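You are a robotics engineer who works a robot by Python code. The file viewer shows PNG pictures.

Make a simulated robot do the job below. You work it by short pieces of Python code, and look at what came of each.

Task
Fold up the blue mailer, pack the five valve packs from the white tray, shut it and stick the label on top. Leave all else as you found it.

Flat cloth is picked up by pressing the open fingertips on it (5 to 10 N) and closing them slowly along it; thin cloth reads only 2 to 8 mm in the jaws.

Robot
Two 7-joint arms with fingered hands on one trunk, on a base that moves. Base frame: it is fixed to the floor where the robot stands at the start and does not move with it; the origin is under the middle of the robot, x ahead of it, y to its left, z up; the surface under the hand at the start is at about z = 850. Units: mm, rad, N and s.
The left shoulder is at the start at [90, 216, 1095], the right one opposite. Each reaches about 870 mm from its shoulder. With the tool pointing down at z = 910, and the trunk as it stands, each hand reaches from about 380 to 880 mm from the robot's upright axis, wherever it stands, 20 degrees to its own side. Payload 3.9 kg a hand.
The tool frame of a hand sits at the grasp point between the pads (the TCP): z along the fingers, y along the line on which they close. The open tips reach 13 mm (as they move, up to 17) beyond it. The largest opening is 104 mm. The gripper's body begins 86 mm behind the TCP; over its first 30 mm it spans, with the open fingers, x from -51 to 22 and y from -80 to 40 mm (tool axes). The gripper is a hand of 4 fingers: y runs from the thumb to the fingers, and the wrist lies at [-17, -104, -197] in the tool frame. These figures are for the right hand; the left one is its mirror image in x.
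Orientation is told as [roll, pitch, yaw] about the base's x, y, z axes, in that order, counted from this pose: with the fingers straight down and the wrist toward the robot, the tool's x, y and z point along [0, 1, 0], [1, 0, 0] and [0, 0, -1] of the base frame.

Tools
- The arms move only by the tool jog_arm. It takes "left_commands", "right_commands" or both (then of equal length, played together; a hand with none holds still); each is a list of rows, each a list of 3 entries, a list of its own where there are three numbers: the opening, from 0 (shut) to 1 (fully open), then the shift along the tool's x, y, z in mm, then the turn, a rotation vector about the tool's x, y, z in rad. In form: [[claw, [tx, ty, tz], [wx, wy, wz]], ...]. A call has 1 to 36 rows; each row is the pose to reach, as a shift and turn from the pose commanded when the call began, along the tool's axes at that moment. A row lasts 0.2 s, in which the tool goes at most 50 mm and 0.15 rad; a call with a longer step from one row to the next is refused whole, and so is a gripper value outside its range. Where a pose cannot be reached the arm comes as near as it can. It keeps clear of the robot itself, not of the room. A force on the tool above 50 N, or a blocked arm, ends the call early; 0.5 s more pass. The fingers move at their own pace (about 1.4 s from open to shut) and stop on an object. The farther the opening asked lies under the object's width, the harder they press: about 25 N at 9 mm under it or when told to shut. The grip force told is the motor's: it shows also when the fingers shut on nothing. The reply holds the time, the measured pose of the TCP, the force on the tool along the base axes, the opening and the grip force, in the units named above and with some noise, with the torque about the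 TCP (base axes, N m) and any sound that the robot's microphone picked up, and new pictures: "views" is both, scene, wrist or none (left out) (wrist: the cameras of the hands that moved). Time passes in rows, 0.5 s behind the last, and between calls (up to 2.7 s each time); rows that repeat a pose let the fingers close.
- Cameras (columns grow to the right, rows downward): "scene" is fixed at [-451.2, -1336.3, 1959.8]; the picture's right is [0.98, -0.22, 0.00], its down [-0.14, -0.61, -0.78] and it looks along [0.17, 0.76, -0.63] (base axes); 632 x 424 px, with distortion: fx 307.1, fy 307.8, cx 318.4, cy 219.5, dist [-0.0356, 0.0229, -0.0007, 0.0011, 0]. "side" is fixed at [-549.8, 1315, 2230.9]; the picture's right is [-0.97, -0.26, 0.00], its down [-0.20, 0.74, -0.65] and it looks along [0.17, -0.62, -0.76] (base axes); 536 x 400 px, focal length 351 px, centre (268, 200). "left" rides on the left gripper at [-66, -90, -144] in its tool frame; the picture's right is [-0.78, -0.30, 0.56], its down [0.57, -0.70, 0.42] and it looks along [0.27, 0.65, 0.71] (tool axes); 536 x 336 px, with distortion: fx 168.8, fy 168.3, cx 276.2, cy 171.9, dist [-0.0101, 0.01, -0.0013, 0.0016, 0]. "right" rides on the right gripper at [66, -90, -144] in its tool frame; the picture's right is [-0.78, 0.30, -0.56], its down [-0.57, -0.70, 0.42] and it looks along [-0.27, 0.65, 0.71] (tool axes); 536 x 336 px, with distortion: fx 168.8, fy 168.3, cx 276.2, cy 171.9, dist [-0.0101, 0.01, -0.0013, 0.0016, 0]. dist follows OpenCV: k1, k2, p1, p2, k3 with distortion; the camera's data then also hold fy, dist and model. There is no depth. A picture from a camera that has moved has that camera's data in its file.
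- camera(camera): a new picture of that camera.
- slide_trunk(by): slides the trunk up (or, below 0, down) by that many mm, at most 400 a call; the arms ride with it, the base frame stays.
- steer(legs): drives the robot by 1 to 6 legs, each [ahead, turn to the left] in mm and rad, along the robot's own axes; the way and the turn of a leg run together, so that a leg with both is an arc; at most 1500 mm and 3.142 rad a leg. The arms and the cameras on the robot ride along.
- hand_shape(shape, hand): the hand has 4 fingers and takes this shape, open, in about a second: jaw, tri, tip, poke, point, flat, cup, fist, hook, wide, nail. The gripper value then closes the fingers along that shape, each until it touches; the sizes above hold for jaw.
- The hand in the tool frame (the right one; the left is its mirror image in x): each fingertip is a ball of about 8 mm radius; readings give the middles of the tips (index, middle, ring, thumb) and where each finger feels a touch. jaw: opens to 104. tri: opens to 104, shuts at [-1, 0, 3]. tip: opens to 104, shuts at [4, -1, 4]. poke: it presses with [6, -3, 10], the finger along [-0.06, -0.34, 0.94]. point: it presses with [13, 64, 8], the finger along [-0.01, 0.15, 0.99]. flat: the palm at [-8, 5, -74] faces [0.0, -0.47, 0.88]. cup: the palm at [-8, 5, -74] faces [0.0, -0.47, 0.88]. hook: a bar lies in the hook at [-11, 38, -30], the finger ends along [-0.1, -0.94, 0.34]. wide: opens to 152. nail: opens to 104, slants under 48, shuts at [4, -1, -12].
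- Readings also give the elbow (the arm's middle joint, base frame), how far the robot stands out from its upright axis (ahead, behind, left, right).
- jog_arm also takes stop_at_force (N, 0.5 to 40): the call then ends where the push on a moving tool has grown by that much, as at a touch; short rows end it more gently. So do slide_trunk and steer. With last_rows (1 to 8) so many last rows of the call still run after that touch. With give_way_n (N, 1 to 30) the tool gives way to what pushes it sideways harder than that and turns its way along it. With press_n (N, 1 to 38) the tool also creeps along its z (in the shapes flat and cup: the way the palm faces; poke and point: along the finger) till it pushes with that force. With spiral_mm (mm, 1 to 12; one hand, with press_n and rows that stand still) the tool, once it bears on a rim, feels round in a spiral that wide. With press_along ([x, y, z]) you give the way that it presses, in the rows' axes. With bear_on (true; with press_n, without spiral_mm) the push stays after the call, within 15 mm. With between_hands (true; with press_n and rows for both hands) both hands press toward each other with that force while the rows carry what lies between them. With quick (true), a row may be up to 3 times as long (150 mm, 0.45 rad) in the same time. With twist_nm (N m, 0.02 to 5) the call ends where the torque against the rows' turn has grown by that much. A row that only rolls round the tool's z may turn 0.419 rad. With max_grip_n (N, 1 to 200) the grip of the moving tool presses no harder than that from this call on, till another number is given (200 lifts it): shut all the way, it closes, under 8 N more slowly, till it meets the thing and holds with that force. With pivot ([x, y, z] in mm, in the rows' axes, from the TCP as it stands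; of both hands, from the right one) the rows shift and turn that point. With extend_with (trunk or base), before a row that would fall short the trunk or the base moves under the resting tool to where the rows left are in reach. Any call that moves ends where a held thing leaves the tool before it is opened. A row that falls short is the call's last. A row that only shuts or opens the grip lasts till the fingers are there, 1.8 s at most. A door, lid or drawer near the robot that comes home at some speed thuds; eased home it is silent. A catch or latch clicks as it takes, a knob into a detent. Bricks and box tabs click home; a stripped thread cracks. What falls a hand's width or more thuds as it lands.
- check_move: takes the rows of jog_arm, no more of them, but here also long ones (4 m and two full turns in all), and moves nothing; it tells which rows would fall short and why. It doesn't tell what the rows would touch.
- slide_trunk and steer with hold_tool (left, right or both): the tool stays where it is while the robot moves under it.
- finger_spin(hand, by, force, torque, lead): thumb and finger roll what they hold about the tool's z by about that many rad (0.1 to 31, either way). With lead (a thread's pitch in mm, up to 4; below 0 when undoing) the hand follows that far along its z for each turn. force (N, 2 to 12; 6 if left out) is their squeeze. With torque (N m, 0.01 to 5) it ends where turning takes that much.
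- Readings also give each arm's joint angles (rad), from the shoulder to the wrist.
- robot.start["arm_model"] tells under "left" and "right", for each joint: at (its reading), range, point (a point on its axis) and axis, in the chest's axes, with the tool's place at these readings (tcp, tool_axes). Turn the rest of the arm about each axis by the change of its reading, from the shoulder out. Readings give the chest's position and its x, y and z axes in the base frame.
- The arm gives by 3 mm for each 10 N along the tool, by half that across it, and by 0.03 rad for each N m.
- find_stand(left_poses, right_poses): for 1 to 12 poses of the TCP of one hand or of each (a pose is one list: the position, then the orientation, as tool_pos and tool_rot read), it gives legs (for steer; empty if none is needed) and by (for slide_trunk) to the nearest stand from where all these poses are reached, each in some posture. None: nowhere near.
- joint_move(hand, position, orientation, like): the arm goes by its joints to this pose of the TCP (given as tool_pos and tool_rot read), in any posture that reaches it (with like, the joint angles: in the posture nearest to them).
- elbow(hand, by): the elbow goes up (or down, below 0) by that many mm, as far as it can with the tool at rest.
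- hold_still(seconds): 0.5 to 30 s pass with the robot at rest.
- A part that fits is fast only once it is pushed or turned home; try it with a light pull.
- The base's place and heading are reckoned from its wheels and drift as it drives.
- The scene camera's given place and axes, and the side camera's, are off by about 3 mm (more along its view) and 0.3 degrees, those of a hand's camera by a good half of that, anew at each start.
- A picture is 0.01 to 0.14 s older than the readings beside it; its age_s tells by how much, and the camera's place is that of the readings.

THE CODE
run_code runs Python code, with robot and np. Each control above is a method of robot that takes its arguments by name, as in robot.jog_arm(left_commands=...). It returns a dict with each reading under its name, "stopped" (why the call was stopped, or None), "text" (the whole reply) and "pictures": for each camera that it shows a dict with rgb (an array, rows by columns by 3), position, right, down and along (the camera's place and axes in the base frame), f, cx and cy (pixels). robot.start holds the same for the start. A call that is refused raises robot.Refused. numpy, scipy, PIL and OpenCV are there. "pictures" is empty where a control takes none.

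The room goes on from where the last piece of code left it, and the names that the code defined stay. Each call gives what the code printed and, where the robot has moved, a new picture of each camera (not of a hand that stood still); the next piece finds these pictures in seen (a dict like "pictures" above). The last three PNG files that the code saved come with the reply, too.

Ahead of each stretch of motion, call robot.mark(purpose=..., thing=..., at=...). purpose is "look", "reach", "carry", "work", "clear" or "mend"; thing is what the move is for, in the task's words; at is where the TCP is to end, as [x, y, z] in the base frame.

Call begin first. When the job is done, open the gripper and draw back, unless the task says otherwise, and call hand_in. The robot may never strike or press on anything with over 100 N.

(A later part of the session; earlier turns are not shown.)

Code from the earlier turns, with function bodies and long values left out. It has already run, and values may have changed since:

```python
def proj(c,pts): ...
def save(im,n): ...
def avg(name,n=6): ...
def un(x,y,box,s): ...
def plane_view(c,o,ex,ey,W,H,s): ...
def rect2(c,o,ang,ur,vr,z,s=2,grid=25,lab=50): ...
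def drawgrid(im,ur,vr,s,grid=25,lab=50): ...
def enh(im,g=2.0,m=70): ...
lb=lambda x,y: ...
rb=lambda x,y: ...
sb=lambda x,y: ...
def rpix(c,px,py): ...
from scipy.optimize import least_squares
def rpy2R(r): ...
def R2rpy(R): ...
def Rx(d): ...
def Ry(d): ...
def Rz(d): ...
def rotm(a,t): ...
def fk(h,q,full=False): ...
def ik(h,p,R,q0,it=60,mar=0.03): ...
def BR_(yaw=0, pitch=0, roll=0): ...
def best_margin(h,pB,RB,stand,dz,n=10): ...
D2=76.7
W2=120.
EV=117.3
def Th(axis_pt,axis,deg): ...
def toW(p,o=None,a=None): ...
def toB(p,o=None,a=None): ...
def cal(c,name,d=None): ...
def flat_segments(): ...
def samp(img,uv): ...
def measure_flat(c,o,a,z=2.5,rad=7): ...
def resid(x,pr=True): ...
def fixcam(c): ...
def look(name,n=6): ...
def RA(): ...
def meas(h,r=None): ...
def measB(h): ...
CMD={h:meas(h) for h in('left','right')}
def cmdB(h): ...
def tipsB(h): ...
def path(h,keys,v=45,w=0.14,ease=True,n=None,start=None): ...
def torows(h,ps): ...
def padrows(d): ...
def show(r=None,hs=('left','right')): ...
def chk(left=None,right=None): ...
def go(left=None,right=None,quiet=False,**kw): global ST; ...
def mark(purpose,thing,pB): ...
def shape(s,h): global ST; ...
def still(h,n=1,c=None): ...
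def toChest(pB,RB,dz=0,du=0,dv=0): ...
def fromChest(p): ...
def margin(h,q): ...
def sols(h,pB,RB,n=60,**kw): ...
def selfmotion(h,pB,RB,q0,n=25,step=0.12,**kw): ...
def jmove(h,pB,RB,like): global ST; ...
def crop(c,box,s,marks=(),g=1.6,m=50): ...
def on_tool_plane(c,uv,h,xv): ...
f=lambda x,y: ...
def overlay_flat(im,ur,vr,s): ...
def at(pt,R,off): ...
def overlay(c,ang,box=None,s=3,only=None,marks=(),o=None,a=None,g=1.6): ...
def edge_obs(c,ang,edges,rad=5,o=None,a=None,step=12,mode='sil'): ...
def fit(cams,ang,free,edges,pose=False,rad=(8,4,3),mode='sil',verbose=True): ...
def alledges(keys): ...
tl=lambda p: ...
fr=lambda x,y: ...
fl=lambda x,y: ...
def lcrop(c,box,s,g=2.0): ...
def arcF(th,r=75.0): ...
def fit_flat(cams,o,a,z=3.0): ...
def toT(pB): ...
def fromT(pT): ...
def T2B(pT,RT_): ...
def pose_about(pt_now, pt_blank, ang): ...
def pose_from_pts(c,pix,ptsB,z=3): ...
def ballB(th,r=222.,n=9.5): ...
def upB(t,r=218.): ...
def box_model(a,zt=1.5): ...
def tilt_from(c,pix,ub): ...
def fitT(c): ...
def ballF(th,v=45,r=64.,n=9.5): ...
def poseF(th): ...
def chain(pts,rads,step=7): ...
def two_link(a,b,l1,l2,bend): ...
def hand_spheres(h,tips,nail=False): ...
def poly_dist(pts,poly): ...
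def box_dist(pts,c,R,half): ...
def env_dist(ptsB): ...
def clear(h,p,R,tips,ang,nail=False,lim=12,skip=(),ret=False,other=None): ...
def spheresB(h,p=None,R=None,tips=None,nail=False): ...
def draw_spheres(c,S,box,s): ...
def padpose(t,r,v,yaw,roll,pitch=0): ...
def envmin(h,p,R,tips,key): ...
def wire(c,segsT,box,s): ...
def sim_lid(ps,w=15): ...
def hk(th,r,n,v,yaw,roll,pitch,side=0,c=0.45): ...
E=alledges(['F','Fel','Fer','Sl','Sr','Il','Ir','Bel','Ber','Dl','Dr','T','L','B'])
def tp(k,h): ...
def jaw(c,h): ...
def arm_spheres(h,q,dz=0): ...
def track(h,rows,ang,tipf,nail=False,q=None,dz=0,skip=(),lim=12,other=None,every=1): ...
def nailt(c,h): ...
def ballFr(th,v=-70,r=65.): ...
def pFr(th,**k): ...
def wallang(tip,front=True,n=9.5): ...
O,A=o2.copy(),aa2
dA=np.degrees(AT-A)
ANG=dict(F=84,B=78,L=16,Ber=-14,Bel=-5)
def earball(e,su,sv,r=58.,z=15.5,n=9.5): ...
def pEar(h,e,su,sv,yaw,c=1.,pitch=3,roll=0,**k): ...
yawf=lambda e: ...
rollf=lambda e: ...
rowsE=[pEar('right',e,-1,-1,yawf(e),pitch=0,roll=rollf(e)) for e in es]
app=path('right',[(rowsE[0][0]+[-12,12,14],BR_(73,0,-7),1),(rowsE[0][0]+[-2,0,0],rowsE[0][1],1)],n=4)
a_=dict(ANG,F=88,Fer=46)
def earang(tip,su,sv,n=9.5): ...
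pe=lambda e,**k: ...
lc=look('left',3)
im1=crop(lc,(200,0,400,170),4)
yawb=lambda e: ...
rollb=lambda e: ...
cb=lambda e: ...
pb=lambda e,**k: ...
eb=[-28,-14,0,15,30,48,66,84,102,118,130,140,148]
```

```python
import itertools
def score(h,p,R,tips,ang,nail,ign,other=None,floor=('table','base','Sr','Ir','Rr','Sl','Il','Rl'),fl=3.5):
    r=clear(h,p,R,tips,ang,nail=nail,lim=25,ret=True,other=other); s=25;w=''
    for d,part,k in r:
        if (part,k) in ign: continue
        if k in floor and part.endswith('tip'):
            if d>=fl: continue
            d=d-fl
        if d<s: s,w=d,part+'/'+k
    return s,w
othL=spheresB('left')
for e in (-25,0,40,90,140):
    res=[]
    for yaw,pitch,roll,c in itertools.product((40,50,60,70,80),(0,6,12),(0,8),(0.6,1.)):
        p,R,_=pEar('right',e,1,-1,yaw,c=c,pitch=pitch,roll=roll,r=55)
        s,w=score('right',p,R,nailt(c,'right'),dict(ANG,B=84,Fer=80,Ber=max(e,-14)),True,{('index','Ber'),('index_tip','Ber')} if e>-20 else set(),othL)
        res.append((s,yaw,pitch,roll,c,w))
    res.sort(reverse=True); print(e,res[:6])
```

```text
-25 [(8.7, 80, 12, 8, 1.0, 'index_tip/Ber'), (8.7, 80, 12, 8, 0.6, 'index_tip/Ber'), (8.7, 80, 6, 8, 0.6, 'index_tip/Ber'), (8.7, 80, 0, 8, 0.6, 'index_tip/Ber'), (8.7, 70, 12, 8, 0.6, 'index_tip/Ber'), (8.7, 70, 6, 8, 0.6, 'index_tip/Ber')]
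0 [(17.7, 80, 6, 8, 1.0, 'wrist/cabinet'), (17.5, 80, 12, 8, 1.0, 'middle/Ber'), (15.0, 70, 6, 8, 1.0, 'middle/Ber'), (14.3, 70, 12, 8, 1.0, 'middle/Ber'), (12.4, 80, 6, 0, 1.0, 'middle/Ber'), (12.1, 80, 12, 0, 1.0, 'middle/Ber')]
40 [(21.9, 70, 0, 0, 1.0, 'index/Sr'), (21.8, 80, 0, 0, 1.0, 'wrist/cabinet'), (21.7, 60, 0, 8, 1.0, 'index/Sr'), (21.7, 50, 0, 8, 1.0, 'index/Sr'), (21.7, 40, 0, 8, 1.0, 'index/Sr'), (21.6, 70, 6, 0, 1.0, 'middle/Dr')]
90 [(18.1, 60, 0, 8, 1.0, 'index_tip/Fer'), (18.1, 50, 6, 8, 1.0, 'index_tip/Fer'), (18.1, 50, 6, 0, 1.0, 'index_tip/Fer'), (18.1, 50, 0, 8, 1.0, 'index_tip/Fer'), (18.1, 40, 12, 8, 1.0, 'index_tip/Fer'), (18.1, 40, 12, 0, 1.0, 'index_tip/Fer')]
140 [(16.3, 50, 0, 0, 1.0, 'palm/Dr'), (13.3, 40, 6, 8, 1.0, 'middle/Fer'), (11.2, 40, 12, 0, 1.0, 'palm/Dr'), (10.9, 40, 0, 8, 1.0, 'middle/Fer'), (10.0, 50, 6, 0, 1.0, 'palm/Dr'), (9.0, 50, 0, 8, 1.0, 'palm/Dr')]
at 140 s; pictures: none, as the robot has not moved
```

```python
f_=lambda e,v:np.interp(e,[-30,0,40,90,140],v)
pb=lambda e,**k:pEar('right',e,1,-1,f_(e,[75,75,67,56,47]),c=1.,pitch=f_(e,[6,6,2,0,0]),roll=f_(e,[8,8,5,4,2]),**{'r':55,**k})
def pI(pt,R,c=1.,h='right'): return (at(pt,R,nailt(c,h)[0]),R,c)
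back=[pe(e,z=16) for e in (138,122,104)]
way=path('right',[pI((-8,-150,24),BR_(86,2,0)),pI((40,-198,45),BR_(80,8,4)),pI((100,-206,48),BR_(76,10,8)),pI((122,-185,36),BR_(75,8,8)),pI((116,-160,20),BR_(75,6,8))],start=back[-1],ease=False,v=40)
q=track('right',back+way,dict(ANG,Fer=80),nailt,nail=True,lim=16,other=othL,skip=('table',))
eb=[-20,-6,10,28,46,64,82,100,116,130,140]
q=track('right',[pb(e) for e in eb],lambda i:dict(ANG,B=83,Fer=78,Ber=min(max(eb[i],-14),138)),nailt,nail=True,lim=14,other=othL,skip=('table',),q=q)
```

```text
0 [ -11. -137.   18.] q [ 0.2  0.9 -0.4  1.7  1.5 -1.2 -1.1]   | middle/Fer:0 middle_tip/Fer:1 index_tip/base:5 thumb_tip/Rr:6 thumb_tip/Sr:6 thumb_tip/Ir:7
1 [  -7. -152.   19.] q [ 0.1  1.  -0.4  1.8  1.5 -1.2 -1.1]   | middle/Fer:2 index_tip/base:5 thumb_tip/Ir:6 index/Fer:7 thumb_tip/Rr:9 middle_tip/Fer:12 thumb_tip/Sr:13
2 [  -7. -171.   19.] q [ 0.1  1.  -0.3  1.8  1.5 -1.1 -1.1]   | index/Fer:-7 index_tip/base:5 index_tip/Fer:6 middle/Fer:6 index_tip/Sr:7 thumb_tip/Ir:7
3 [  -0. -208.   29.] q [ 0.   1.  -0.3  1.8  1.5 -1.1 -1. ]   | index/Fer:7 index_tip/Fer:8 index_tip/Sr:13
4 [  17. -239.   44.] q [ 0.1  1.1 -0.3  1.7  1.5 -1.2 -1. ]   | 
5 [  48. -259.   56.] q [ 0.2  1.1 -0.3  1.6  1.5 -1.3 -1. ]   | 
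6 [  86. -264.   59.] q [ 0.4  1.  -0.4  1.4  1.5 -1.3 -1. ]   | thumb_tip/cabinet:-2 thumb/cabinet:-2 index/Ber:13 index_tip/Ber:13
7 [ 117. -250.   49.] q [ 0.5  0.9 -0.4  1.2  1.5 -1.4 -1. ]   | thumb/cabinet:3 thumb_tip/cabinet:3 index_tip/Ber:7 index/Ber:8
8 [ 113. -219.   27.] q [ 0.5  0.9 -0.4  1.2  1.5 -1.3 -1. ]   | index/Ber:8 index_tip/Ber:14
0 [ 101. -225.   23.] q [ 0.5  0.9 -0.4  1.2  1.5 -1.3 -1. ]   | index/Ber:1 index_tip/Ber:4
1 [  89. -230.   23.] q [ 0.4  0.9 -0.4  1.3  1.5 -1.3 -1. ]   | index/Ber:-4 index_tip/Ber:-2 index_tip/Sr:10 middle/Ber:13
2 [  71. -232.   22.] q [ 0.3  1.  -0.4  1.4  1.5 -1.2 -0.9]   | index/Ber:-3 index_tip/Ber:-2 index_tip/Sr:4
3 [  50. -229.   21.] q [ 0.2  1.  -0.3  1.6  1.5 -1.1 -0.8]   | index/Ber:-3 index_tip/Ber:-2 index_tip/Sr:4 thumb_tip/Ir:13
4 [  31. -221.   19.] q [ 0.1  1.  -0.3  1.7  1.5 -1.  -0.7]   | index/Ber:-2 index_tip/Ber:-2 index_tip/Sr:4 thumb_tip/Ir:9
5 [  14. -207.   19.] q [-0.   1.  -0.3  1.8  1.4 -0.9 -0.6]   | index/Ber:-2 index_tip/Ber:-1 index_tip/Sr:4 thumb_tip/Ir:7
6 [   3. -190.   18.] q [-0.1  1.  -0.3  1.9  1.3 -0.9 -0.5]   | index/Ber:-1 index_tip/Ber:-1 index_tip/Sr:4 thumb_tip/Ir:6 index_tip/base:11
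7 [  -4. -172.   18.] q [-0.1  1.  -0.3  2.   1.1 -0.8 -0.3]   | index/Ber:-1 index_tip/Ber:-0 index_tip/base:4 index_tip/Sr:5 thumb_tip/Ir:5 thumb_tip/Rr:13
8 [  -4. -155.   18.] q [-0.1  0.9 -0.4  2.   1.  -0.8 -0.2]   | index/Ber:-0 index_tip/Ber:0 index_tip/base:4 thumb_tip/Ir:5 thumb_tip/Rr:5 thumb_tip/Sr:6 index_tip/Sr:14
9 [  -1. -141.   18.] q [-0.1  0.9 -0.4  2.   0.9 -0.9 -0.1]   | index/Ber:0 index_tip/Ber:1 index_tip/base:4 thumb_tip/Sr:6 thumb_tip/Rr:8 thumb_tip/Ir:13
10 [   3. -132.   18.] q [-0.1  0.9 -0.4  2.   0.8 -0.9 -0. ]   | index/Ber:-1 index_tip/Ber:-1 index_tip/base:4 thumb_tip/Sr:6
at 140 s; pictures: none, as the robot has not moved
```

```python
way=path('right',[pI((-8,-150,26),BR_(86,2,0),0.9),pI((40,-190,55),BR_(76,6,3),0.7),pI((100,-199,66),BR_(68,8,6),0.6),pI((126,-180,44),BR_(70,8,8),0.75),pI((116,-160,20),BR_(75,6,8),1.)],start=back[-1],ease=False,v=36)
q=track('right',way,dict(ANG,Fer=80),nailt,nail=True,lim=18,other=othL,skip=('table',))
```

```text
0 [  -1. -202.   28.] q [ 0.   1.  -0.3  1.8  1.5 -1.1 -1. ]   | index/Fer:2 index_tip/Fer:2 index_tip/Sr:14
1 [  17. -224.   44.] q [ 0.1  1.1 -0.3  1.8  1.5 -1.2 -0.9]   | 
2 [  44. -235.   58.] q [ 0.2  1.1 -0.3  1.7  1.5 -1.2 -0.8]   | middle/Dr:18
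3 [  76. -238.   64.] q [ 0.3  1.  -0.3  1.6  1.5 -1.2 -0.8]   | index/Dr:7 palm/Dr:11 index/Ber:13 index_tip/Ber:14
4 [ 108. -234.   60.] q [ 0.4  1.  -0.4  1.4  1.5 -1.3 -0.8]   | index_tip/Ber:0 index/Ber:8
5 [ 120. -224.   41.] q [ 0.5  0.9 -0.4  1.2  1.5 -1.3 -0.9]   | index_tip/Ber:16
6 [ 113. -219.   27.] q [ 0.5  0.9 -0.4  1.2  1.5 -1.3 -1. ]   | index/Ber:8 index_tip/Ber:14
at 140 s; pictures: none, as the robot has not moved
```

```python
way=path('right',[pI((-6,-150,26),BR_(86,2,0),0.9),pI((40,-192,58),BR_(76,6,3),0.7),pI((106,-205,78),BR_(68,8,6),0.6),pI((134,-186,52),BR_(70,8,8),0.75),pI((120,-160,20),BR_(75,6,8),1.)],start=back[-1],ease=False,v=38)
bad=[(i,r[:2]) for i,(p,R,c) in enumerate(way[1:]) for r in [clear('right',p,R,nailt(c,'right'),dict(ANG,Fer=80),nail=True,lim=8,ret=True,other=othL,skip=('table',))] if r]
print(bad)
if not bad:
    mark('reach','blue mailer',way[-1][0])
    go(right=back+way)
    lc=look('left',3); sc=look('scene',6); rc=look('right',3)
    a_=dict(ANG,F=80,Fer=78)
    save(np.hstack([overlay(lc,a_,(180,0,400,170),4),overlay(rc,a_,(130,0,400,227),3)[:680]]),'a.png')
```

```text
[]
right pos [ 118.51 -219.15   25.2 ] rpy [ 7.96  5.84 75.42] cmd [ 116.83 -219.35   27.42] F [ 0.14 -0.03 -0.6 ] T [0.02, 0.0, 0.01] open 95.9 grip 0.1
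   tips [[122.0, -160.8, 17.8], [135.3, -223.1, 69.4], [153.7, -230.0, 75.4], [103.5, -275.7, 30.5]] q [0.534, 0.84, -0.422, 1.138, 1.492, -1.302, -1.019] elbow [-201.81 -351.77  303.  ]
  > left_still pressing with: 12
  > left_touch: [-, [10.1, 62.9, 12.2], -, [-4.3, -63.4, 9.3]]
  > right joints allow a turn about the tool's z of: [3.316, -0.349]
at 143 s; pictures: scene, right, side, a.png
```

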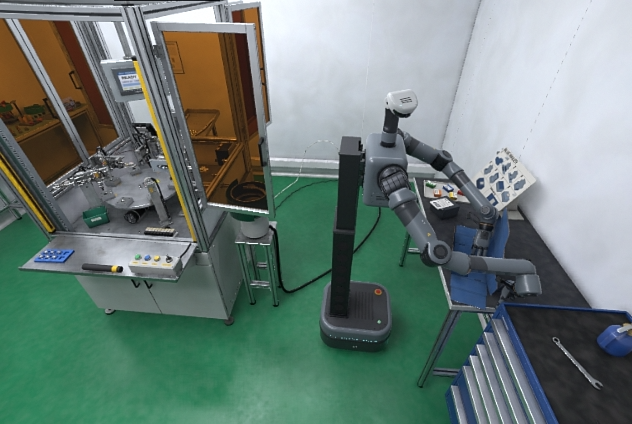

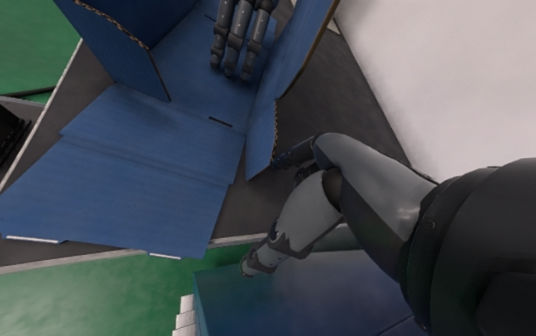

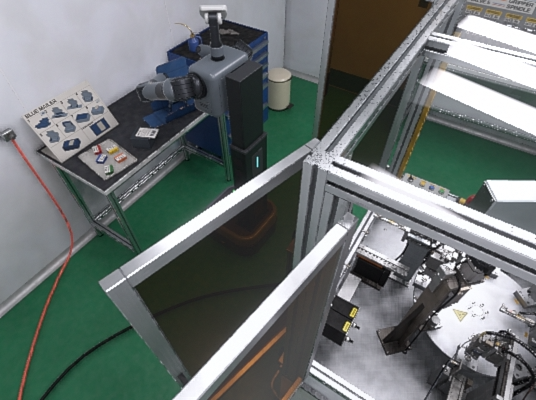

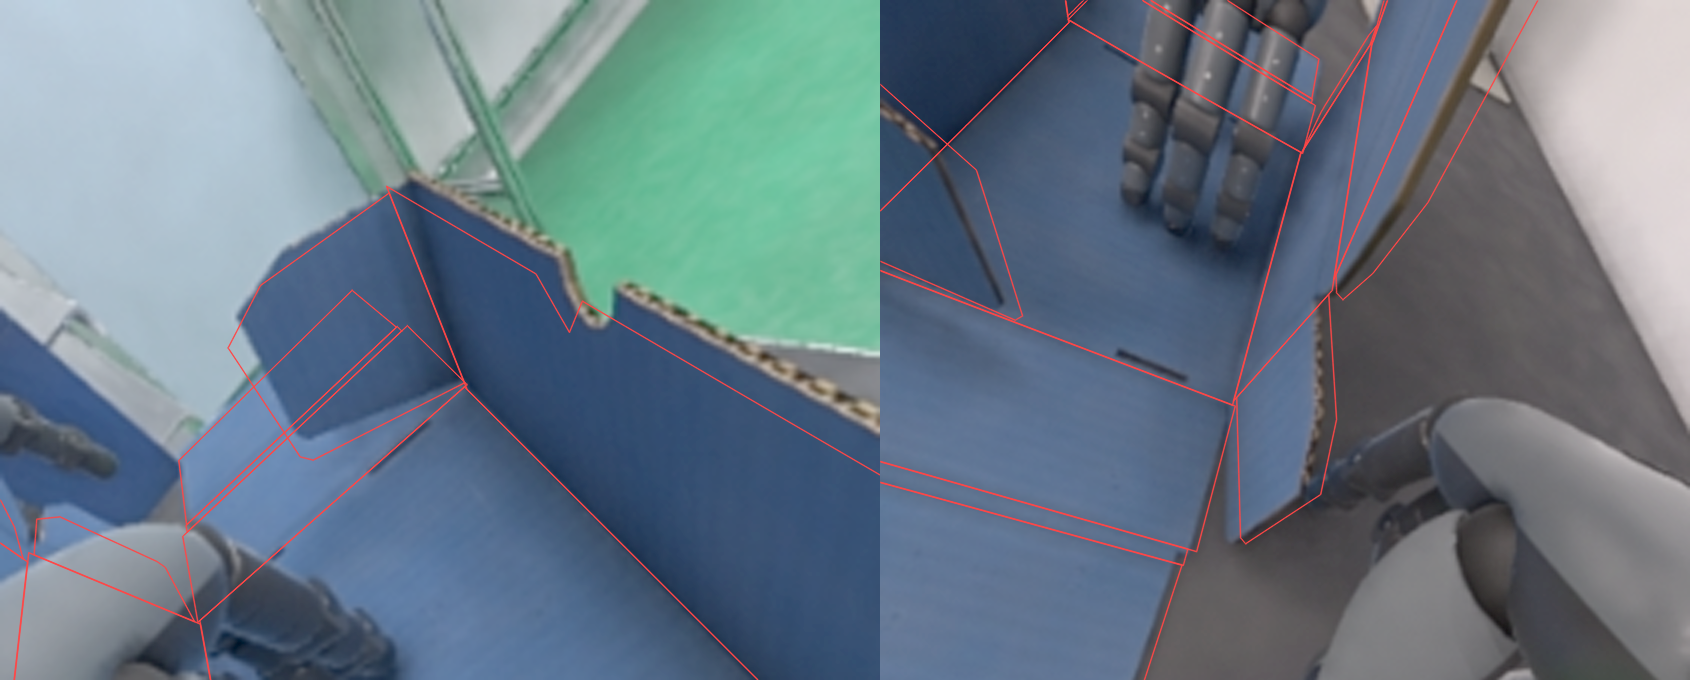

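```python
ANG.update(F=72,Fer=73,Ber=-10)
mark('work','blue mailer',pb(140)[0])
go(right=[pb(e,z=17) for e in (-22,-7,10,28,46,64,82,100,116,130,141,147)])
print(earang(tipsB('right')[0],1,-1))
rc=look('right',3); lc=look('left',3)
a_=dict(ANG,Ber=earang(tipsB('right')[0],1,-1)[0])
save(np.hstack([overlay(lc,a_,(150,0,400,227),3)[:680],overlay(rc,a_,(130,0,400,227),3)[:680]]),'a.png')
```

```text
right pos [   9.51 -128.46   20.6 ] rpy [ 2.18  0.17 47.4 ] cmd [   7.66 -127.45   19.58] F [-0.86  0.02  0.1 ] T [0.02, -0.01, 0.03] open 94.0 grip 0.0
   tips [[40.4, -78.4, 17.7], [16.2, -140.0, 66.2], [28.2, -154.7, 73.9], [-31.1, -172.5, 20.0]] q [-0.044, 0.848, -0.386, 1.967, 0.817, -0.892, -0.054] elbow [-339.87 -404.54  255.4 ]
  > left_still pressing with: 12
  > left_touch: [-, [9.5, 62.3, 12.2], -, [-4.2, -63.6, 8.8]]
  > right_touch: [[7.8, 66.2, 7.5], -, -, -]
  > right joints allow a turn about the tool's z of: [2.443, -3.316]
(147.3, 53.2)
at 146 s; pictures: scene, right, side, a.png
```

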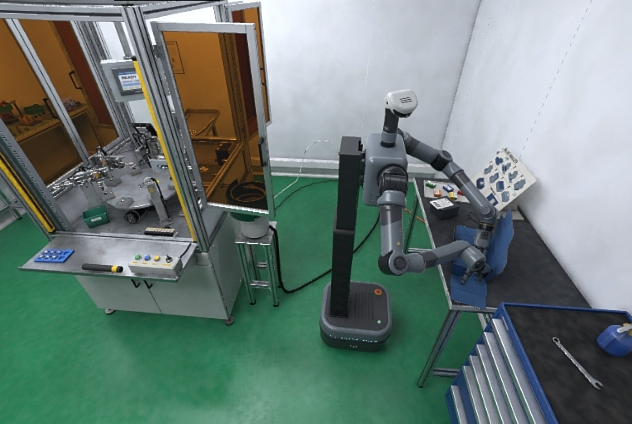

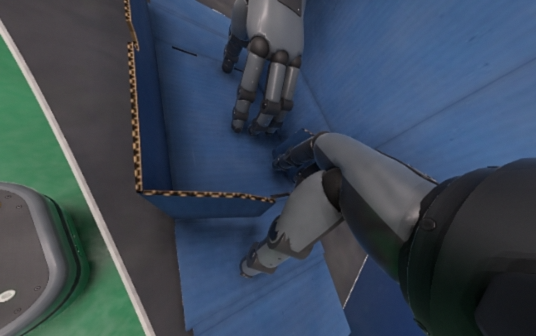

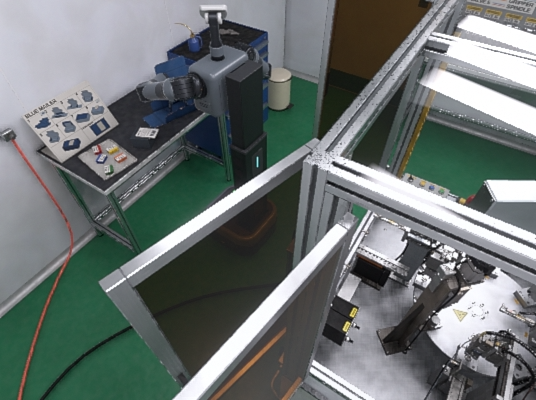

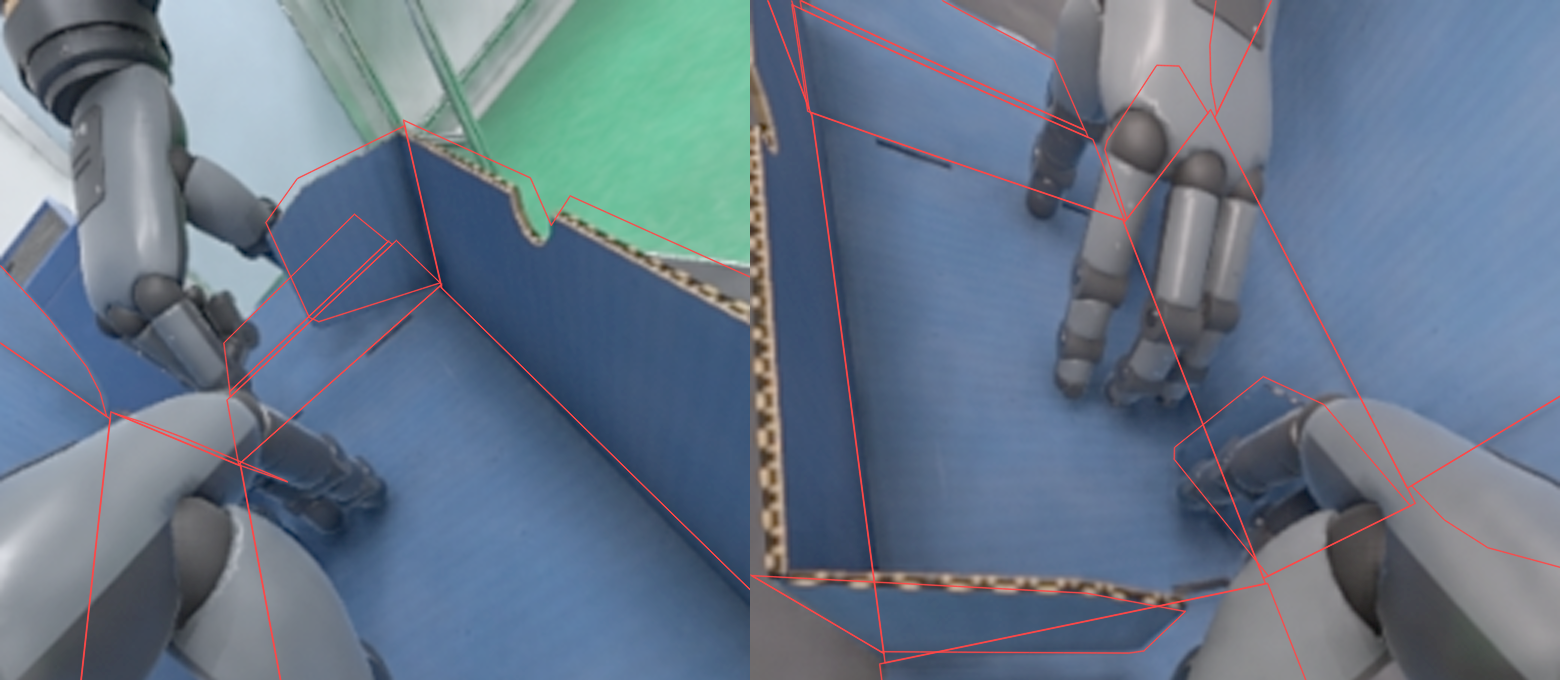

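```python
ANG.update(Ber=75)
print(toT(np.array([[0,0,0],[-70.8-33,-276.5,0]])),dA)
def sideball(phi,sv=-1,u=-59,r=146.,n=9.7):
    t=np.radians(phi); return np.array([u,sv*(W2+r*np.cos(t)+n*np.sin(t)),1.5+r*np.sin(t)-n*np.cos(t)])
def pT(pt,R,c=0.5,h='right'): return (at(pt,R,nailt(c,h)[3]),R,c)
SH=np.array([-33,0,0.])
for yaw,pitch in ((50,-26),(62,-26),(72,-26)):
    Rh=BR_(yaw,pitch); d=np.array([np.cos(np.radians(yaw)),np.sin(np.radians(yaw)),0])
    pre=pT(sideball(0)+SH-34*d+[0,0,-5],Rh)
    rel=[pb(e,z=17) for e in (136,120,102)]
    way=path('right',[pI((8,-160,28),BR_(58,0,3),0.9),pT(sideball(0)+SH-36*d+[0,0,30],BR_(yaw,pitch+6),0.55),pre],start=rel[-1],ease=True,v=42)
    print('yaw',yaw); q=track('right',way+[pT(sideball(0)+SH+[0,0,-4],Rh)],ANG,nailt,nail=True,lim=12,other=othL)
    for ph in (30,60,95):
        p,R,c=pT(sideball(ph)+SH,BR_(yaw+ph*0.2,pitch+ph*0.1)); qq,ep,er=ik('right',*toChest(p,R),q); q=qq; print('  phi',ph,q.round(1),round(ep))
```

```text
[[ -40.36  -47.37    0.  ]
 [-218.39 -283.03    0.  ]] 16.492720206031557
yaw 50
0 [  -5. -189.   24.] q [-0.1  1.  -0.3  2.   1.2 -0.8 -0.4]   | index/Ber:-10 index_tip/Ber:-9 index_tip/Sr:12
1 [ -18. -223.   28.] q [-0.3  1.1 -0.2  2.   1.3 -0.8 -0.5]   | 
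2 [ -51. -246.   28.] q [-0.5  1.1 -0.   2.1  1.5 -0.6 -0.7]   | 
3 [ -84. -262.   28.] q [-0.7  1.   0.1  2.1  1.7 -0.6 -1. ]   | 
4 [ -90. -265.   13.] q [-0.7  0.8  0.2  2.   1.9 -0.6 -1.3]   | 
5 [ -90. -265.   -7.] q [-0.7  0.8  0.2  1.9  1.9 -0.7 -1.4]   | index_tip/Ir:6 index_tip/table:7
6 [ -68. -239.   -6.] q [-0.6  0.8  0.1  1.9  1.9 -0.6 -1.3]   | index_tip/Ir:5 thumb_tip/table:8 index_tip/table:8 index_tip/Rr:8 middle/Ir:11 middle_tip/Ir:12
  phi 30 [-0.7  1.   0.2  2.2  1.8 -0.6 -1. ] 0
  phi 60 [-0.6  1.2  0.1  2.3  1.7 -0.5 -0.7] 0
  phi 95 [-0.3  1.4 -0.2  2.4  1.3 -0.5 -0.3] 0
yaw 62
0 [  -5. -189.   24.] q [-0.1  1.  -0.3  2.   1.2 -0.8 -0.4]   | index/Ber:-11 index_tip/Ber:-10 index_tip/Sr:12
1 [ -18. -222.   28.] q [-0.2  1.1 -0.2  2.   1.4 -0.8 -0.6]   | 
2 [ -50. -245.   28.] q [-0.4  1.1 -0.   2.   1.6 -0.7 -0.9]   | 
3 [ -84. -262.   28.] q [-0.6  1.   0.1  2.   1.8 -0.7 -1.2]   | 
4 [ -90. -265.   12.] q [-0.6  0.9  0.2  1.9  2.  -0.8 -1.4]   | 
5 [ -90. -264.   -7.] q [-0.6  0.8  0.2  1.8  2.  -0.9 -1.5]   | index_tip/table:7 index_tip/Ir:10
6 [ -74. -234.   -6.] q [-0.5  0.8  0.1  1.8  2.  -0.8 -1.5]   | index_tip/Ir:5 index_tip/Rr:6 thumb_tip/table:8 index_tip/table:8 index_tip/Sr:9 middle/Ir:11 middle_tip/Ir:12
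  phi 30 [-0.6  1.   0.2  2.1  1.9 -0.8 -1.2] 0
  phi 60 [-0.5  1.2  0.2  2.2  1.9 -0.8 -1. ] 0
  phi 95 [-0.2  1.3 -0.2  2.3  1.7 -0.7 -0.7] 0
yaw 72
0 [  -6. -190.   24.] q [-0.1  1.  -0.3  2.   1.2 -0.8 -0.4]   | index/Ber:-10 index_tip/Ber:-9
1 [ -19. -223.   28.] q [-0.2  1.1 -0.2  2.   1.4 -0.8 -0.6]   | 
2 [ -52. -247.   28.] q [-0.4  1.1 -0.   2.   1.7 -0.8 -1. ]   | 
3 [ -84. -262.   28.] q [-0.5  1.   0.1  1.9  1.9 -0.9 -1.3]   | 
4 [ -91. -264.   14.] q [-0.5  0.9  0.1  1.8  2.  -1.  -1.5]   | 
5 [ -90. -264.   -7.] q [-0.5  0.9  0.1  1.7  2.1 -1.  -1.6]   | index_tip/table:9
6 [ -80. -232.   -6.] q [-0.4  0.9  0.1  1.8  2.  -1.  -1.6]   | index_tip/Rr:6 index_tip/Ir:6 index_tip/Sr:8 thumb_tip/table:8 index_tip/table:8 middle/Ir:11 middle_tip/Ir:12
  phi 30 [-0.5  1.   0.1  2.   2.  -1.  -1.4] 0
  phi 60 [-0.4  1.2  0.1  2.2  2.  -1.  -1.2] 0
  phi 95 [-0.1  1.2 -0.2  2.3  1.8 -0.9 -0.9] 0
at 146 s; pictures: none, as the robot has not moved
```

```python
yawH,pitH=62,-29
Rh=BR_(yawH,pitH); d=np.array([np.cos(np.radians(50)),np.sin(np.radians(50)),0])
pre=pT(sideball(0)+SH-36*d+[0,0,-4],Rh)
rel=[pb(e,z=17) for e in (138,122,104,86)]
way=path('right',[pI((6,-172,30),BR_(59,-2,3),0.9),pT(sideball(0)+SH-38*d+[0,0,30],BR_(yawH,pitH+7),0.55),pre],start=rel[-1],ease=True,v=42)
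mark('reach','blue mailer',pre[0])
go(right=rel+way)
p,R=cmdB('left')
mark('work','blue mailer',p+SH)
go(left=[(p+SH*k*1.06,R,1) for k in (0.1,0.3,0.55,0.8,1,1)],press_n=12,bear_on=True)
lc=look('left',4); rc=look('right',4); sc=look('scene',6); sd=look('side',6)
O_old,A_old=O.copy(),A
O=toW(SH)[:2].copy()
a2,o2,aa2=fit([sd,sc],ANG,['B','L'],E,pose=True,rad=(5,3,2.5))
a3,o3,aa3=fit([rc],ANG,['F','Fer'],E,pose=True,rad=(10,6,3))
save(np.hstack([overlay(lc,a2,(150,0,536,336),2,o=o2,a=aa2),overlay(rc,a2,(150,0,536,336),2,o=o2,a=aa2)]),'a.png')
save(np.hstack([crop(sc,(420,205,520,315),8),overlay(sc,a2,(420,205,520,315),8,o=o2,a=aa2)]),'b.png')
```

```text
right pos [ -96.   -263.09   -3.9 ] rpy [  0.11 -29.22  62.13] cmd [ -97.15 -262.28   -4.54] F [-0.39 -0.14  0.2 ] T [0.01, -0.01, 0.02] open 54.8 grip 0.1
   tips [[-93.7, -237.1, 19.2], [-98.4, -291.3, 34.2], [-85.0, -305.6, 40.2], [-112.4, -294.8, -16.2]] q [-0.565, 0.726, 0.208, 1.794, 2.018, -0.963, -1.569] elbow [-479.88 -417.87  273.  ]
  > left_still pressing with: 12
  > left_touch: [-, [9.9, 63.6, 12.3], -, [-3.6, -63.9, 8.5]]
  > right joints allow a turn about the tool's z of: [0.698, -6.283]
left pos [-16.53  39.04  13.6 ] rpy [  0.69  -1.55 -91.2 ] cmd [-16.53  39.04  13.6 ] F [ 6.05 -1.47 12.6 ] T [0.14, -0.09, -0.1] open 91.6 grip 0.0
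   tips [[-29.6, -18.1, 13.0], [-7.3, -21.9, 12.5], [17.4, -21.6, 14.3], [-15.3, 96.9, 11.8]] q [1.166, 0.443, -1.489, 1.325, 1.902, -0.759, -1.045] elbow [-250.72  339.59  367.3 ]
  > left_still pressing with: 12
  > left_touch: [-, [7.5, 62.4, 12.1], -, [-3.1, -65.9, 7.9]]
  > left joints allow a turn about the tool's z of: [0.873, -0.349]
{'B': 109.5, 'L': -25.1} n [92, 112] med 0.47 ('pose', array([33.74,  5.72]), np.float64(-0.08))
{'F': 86.7, 'Fer': 105.1} n [51] med 0.28 ('pose', array([-39.82, -61.2 ]), np.float64(-1.57))
at 150 s; pictures: scene, right, left, side, a.png, b.png
```

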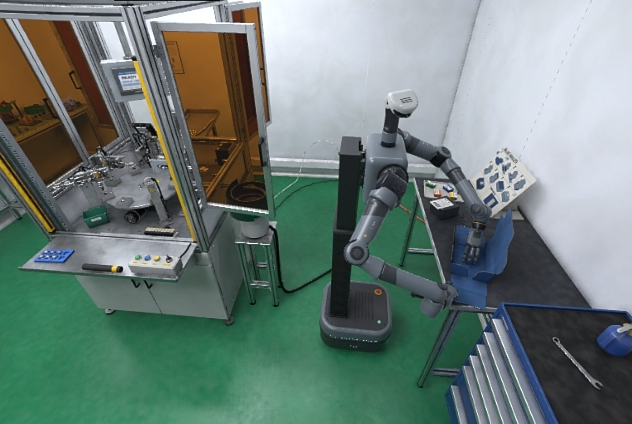

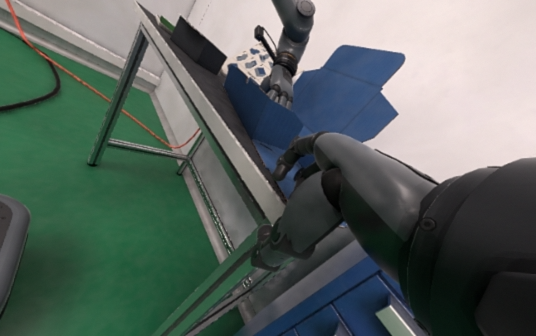

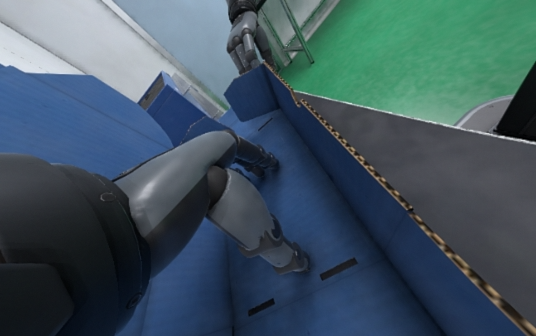

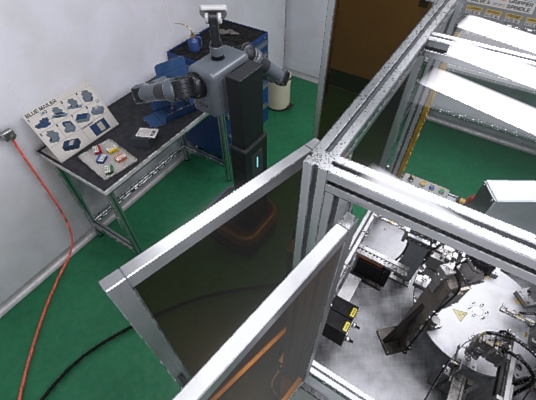

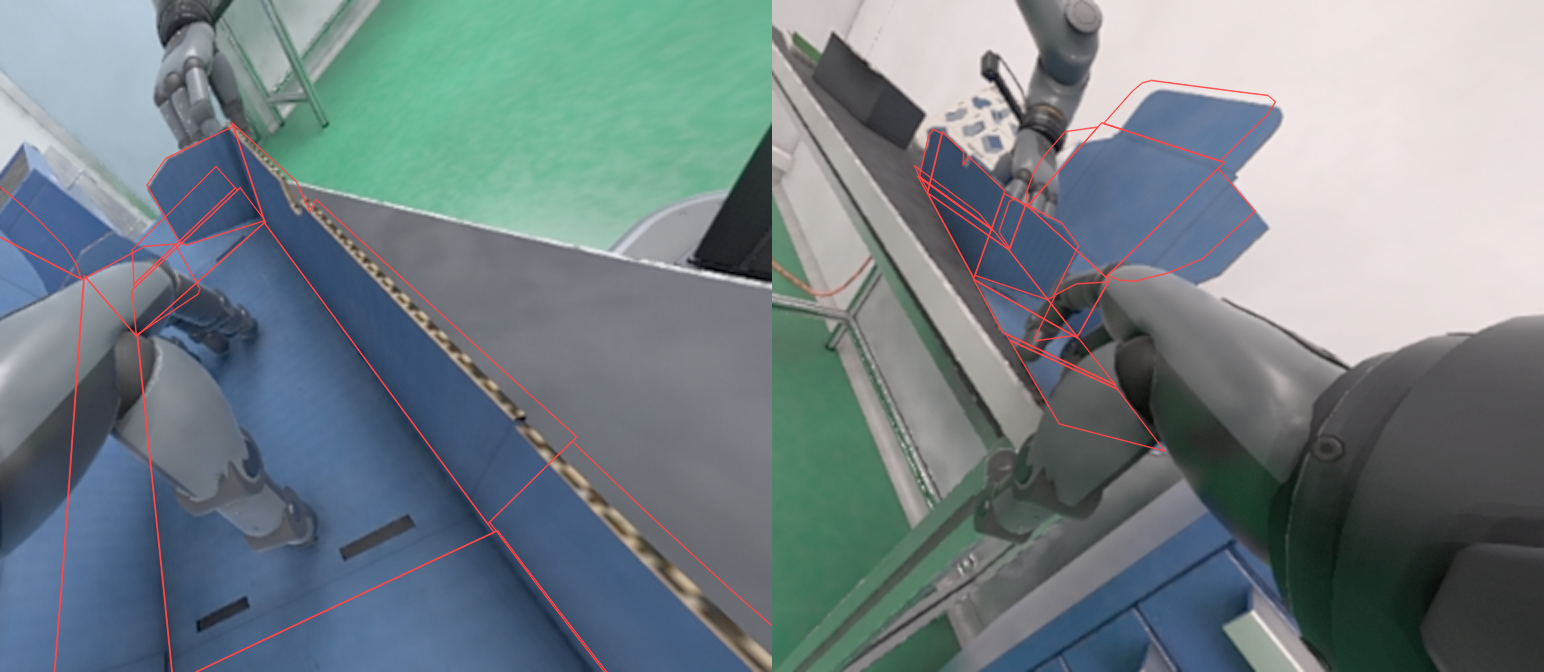

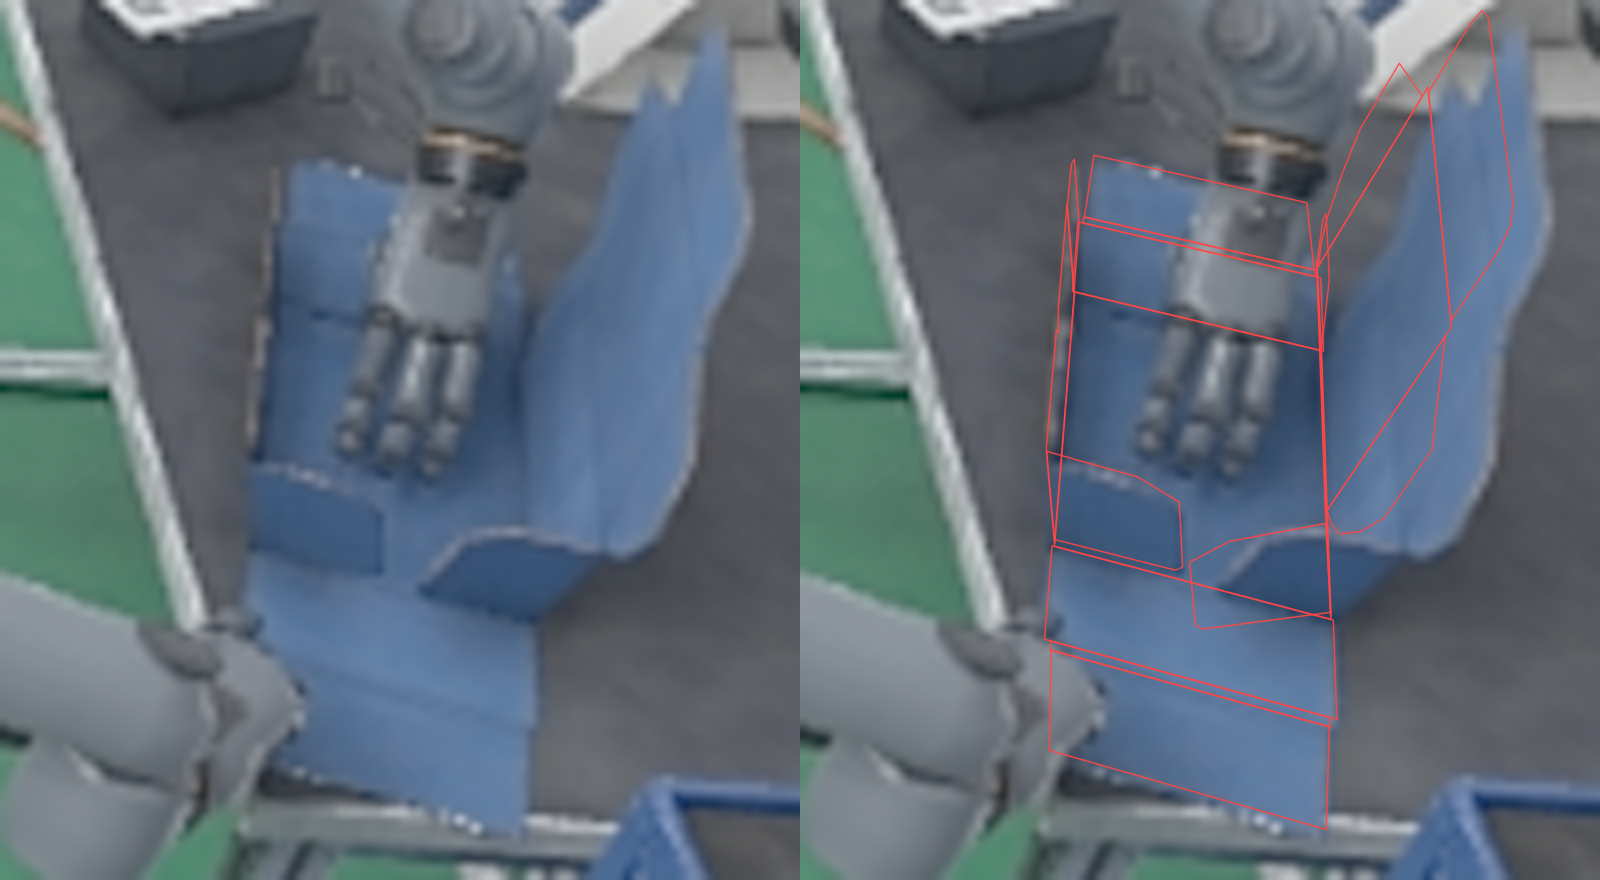

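```python
O,A=O_old.copy(),A_old
ANG=dict(F=74,B=68,L=16,Fer=76,Ber=80,Bel=-5)
a2,o2,aa2=fit([sd,sc],ANG,['B','L'],E,pose=True,rad=(5,3,2.5))
a3,o3,aa3=fit([sd,sc,rc,lc],a2,['B','L','F','Fer','Ber'],E,pose=True,rad=(5,3,2.5))
save(np.hstack([overlay(lc,a3,(150,0,536,336),2,o=o3,a=aa3),overlay(rc,a3,(150,0,536,336),2,o=o3,a=aa3)]),'a.png')
save(np.hstack([crop(sc,(420,205,520,315),8),overlay(sc,a3,(420,205,520,315),8,o=o3,a=aa3)]),'b.png')
show()
```

```text
{'B': 62.7, 'L': 21.2} n [63, 161] med 0.38 ('pose', array([0.66, 2.61]), np.float64(-0.18))
{'B': 61.8, 'L': 22.1, 'F': 77.0, 'Fer': 59.0, 'Ber': 89.6} n [63, 165, 73, 24] med 0.37 ('pose', array([-0.53,  2.03]), np.float64(-0.4))
left pos [-16.53  39.04  13.6 ] rpy [  0.69  -1.55 -91.2 ] cmd [-16.53  39.04  13.6 ] F [ 6.05 -1.47 12.6 ] T [0.14, -0.09, -0.1] open 91.6 grip 0.0
   tips [[-29.6, -18.1, 13.0], [-7.3, -21.9, 12.5], [17.4, -21.6, 14.3], [-15.3, 96.9, 11.8]] q [1.166, 0.443, -1.489, 1.325, 1.902, -0.759, -1.045] elbow [-250.72  339.59  367.3 ]
right pos [ -95.3  -263.23   -4.3 ] rpy [  0.17 -28.99  62.13] cmd [ -97.15 -262.28   -4.54] F [ 0.53 -0.25 -0.5 ] T [0.0, 0.01, -0.03] open 51.7 grip 0.0
   tips [[-92.9, -237.2, 18.7], [-97.6, -291.3, 33.9], [-84.2, -305.6, 39.9], [-113.3, -293.7, -13.0]] q [-0.565, 0.728, 0.206, 1.798, 2.014, -0.962, -1.564] elbow [-481.82 -417.85  272.4 ]
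  > left_still pressing with: 12
  > left_touch: [-, [7.5, 62.4, 12.1], -, [-3.1, -65.9, 7.9]]
  > left joints allow a turn about the tool's z of: [0.873, -0.349]
at 150 s; pictures: a.png, b.png
```

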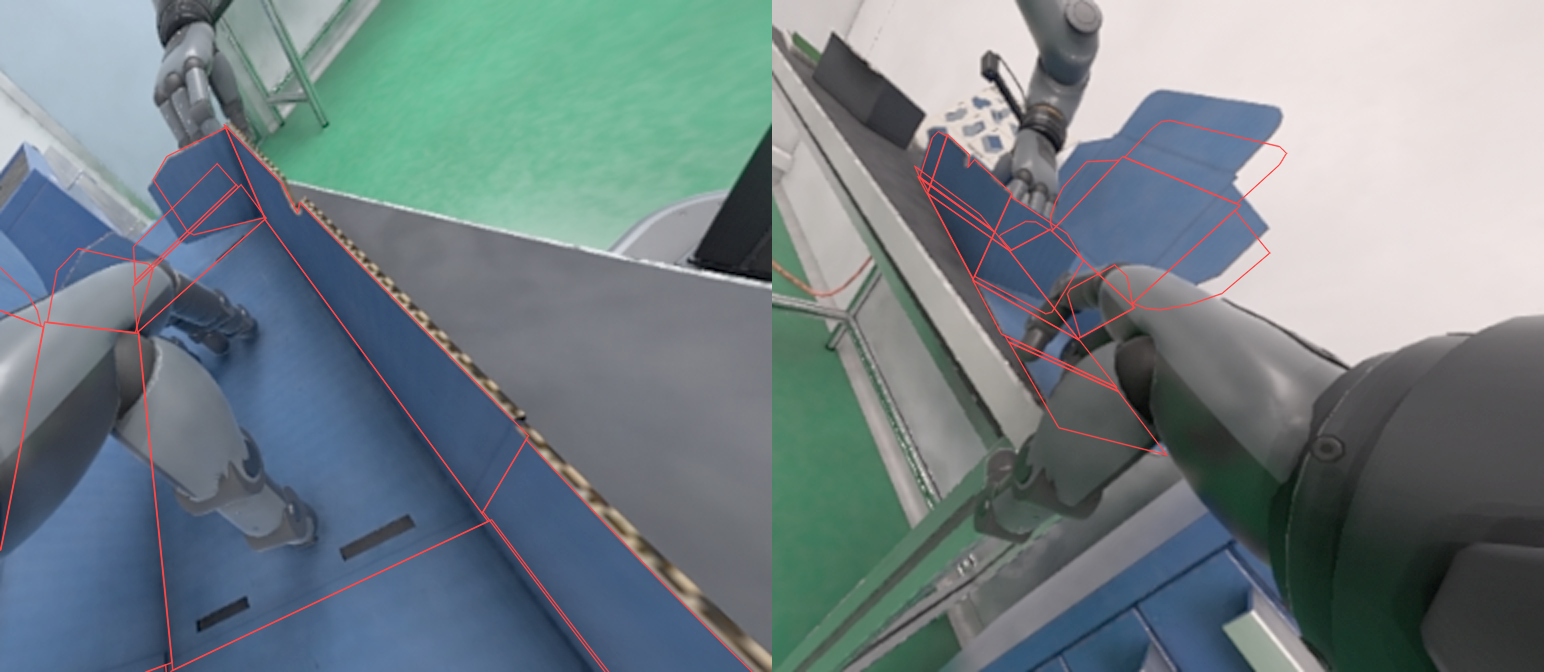

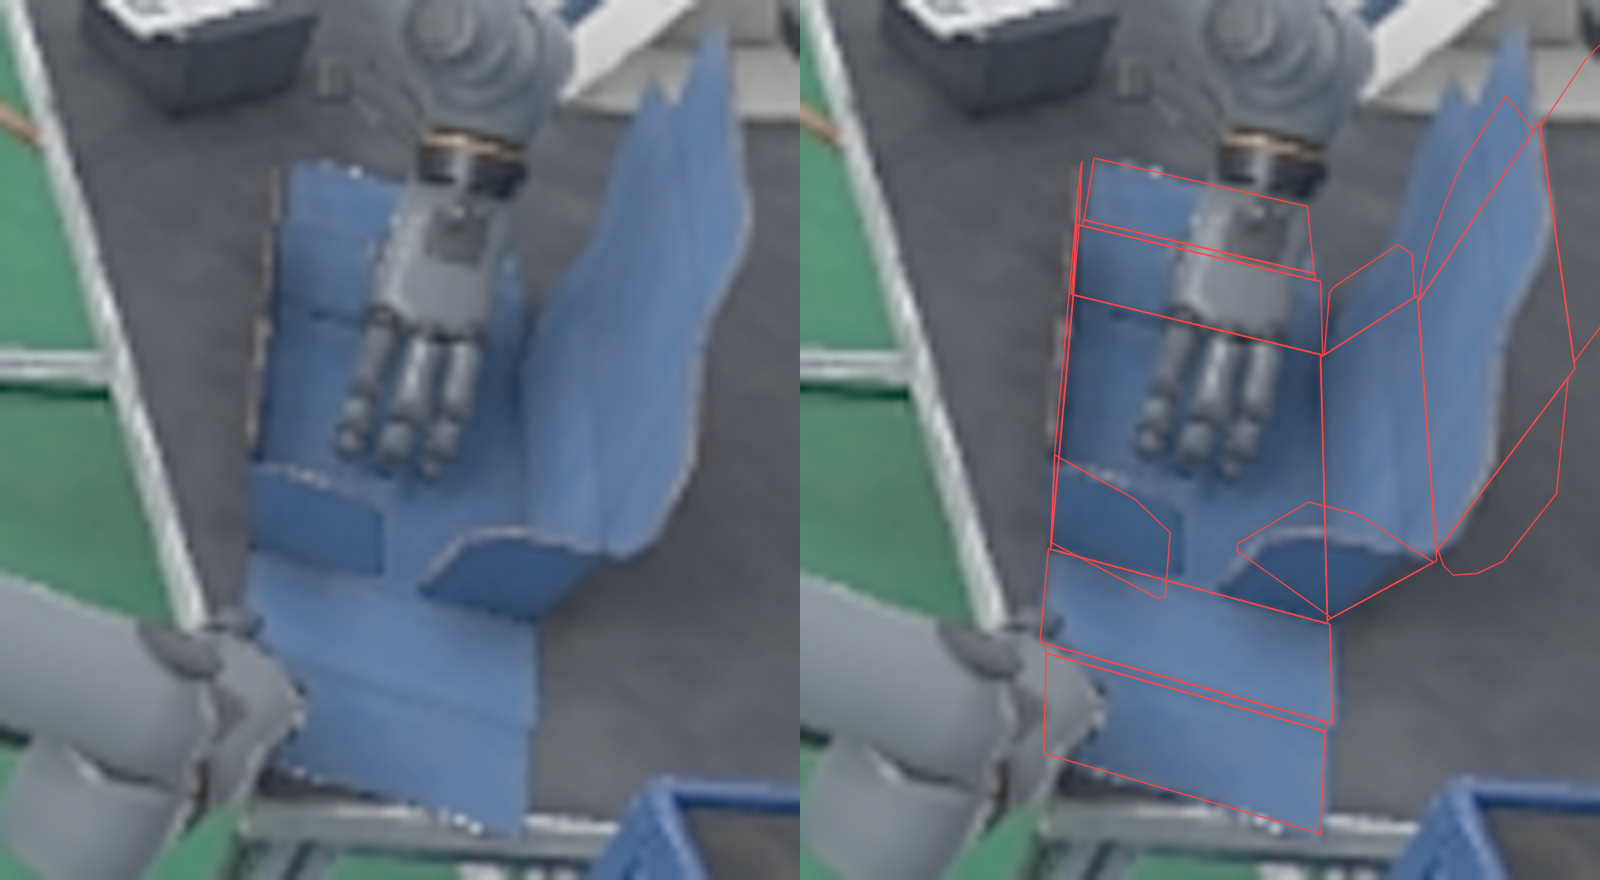

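```python
def ptfit(obs,ang,free,pose=False,verbose=True):
    # obs: (cam,panel,vertex index,pixel)
    x0=np.array([ang.get(k,0) for k in free]+([0,0,0] if pose else []),float)
    def un_(x):
        a=dict(ang); a.update(zip(free,x)); 
        return a,(toW(np.array([x[-3],x[-2],0]))[:2] if pose else O),(A+np.radians(x[-1]) if pose else A)
    def res(x):
        a,o,aa=un_(x); P,_=box_model(a)
        return np.concatenate([proj(c,toW(P[k][i] if isinstance(k,str) else np.array(k,float),o,aa)).ravel()-px for c,k,i,px in obs]+[(x-x0)*0.01])
    so=least_squares(res,x0,loss='soft_l1'); a,o,aa=un_(so.x)
    if verbose: print({k:round(float(a[k]),1) for k in free},so.x[len(free):],'res',np.round(so.fun[:2*len(obs)],1))
    return a,o,aa
px=lambda x,y,box,s:np.array([(x+.5)/s-.5+box[0],(y+.5)/s-.5+box[1]])
bS=(420,205); bH=(150,0)
obs=[(sc,'B',1,px(608,553,bS,8)),(rc,'L',1,px(1232-772,176,bH,2)),(rc,'Dr',5,px(1268-772,227,bH,2)),(rc,'L',2,px(1113-772,139,bH,2)),
     (sc,'Ber',2,px(418,591,bS,8)),(sc,'Ber',4,px(478,528,bS,8)),(sc,'Fer',3,px(383,513,bS,8)),(sc,'Fer',1,px(381,574,bS,8)),(lc,'Fer',3,px(149,187,bH,2)),(lc,'Fer',1,px(185,243,bH,2)),(lc,'F',1,px(228,125,bH,2)),(lc,'F',5,px(523,418,bH,2))]
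a3,o3,aa3=ptfit(obs,dict(ANG,B=70,L=17),['F','B','L','Fer','Ber'])
save(np.hstack([overlay(lc,a3,(150,0,536,336),2,o=o3,a=aa3),overlay(rc,a3,(150,0,536,336),2,o=o3,a=aa3)]),'a.png')
save(np.hstack([crop(sc,(420,205,520,315),8),overlay(sc,a3,(420,205,520,315),8,o=o3,a=aa3)]),'b.png')
```

```text
{'F': 75.9, 'B': 77.1, 'L': 14.6, 'Fer': 70.7, 'Ber': 75.1} [] res [-0.1 -1.   2.7 -0.1  1.   0.2 -0.  -3.3 -0.  -0.5  4.7  0.3  0.   0.7 -1.1  1.4 -1.5  0.5  1.3  0.1 -2.4 -0.7  0.8  0.3]
at 150 s; pictures: a.png, b.png
```

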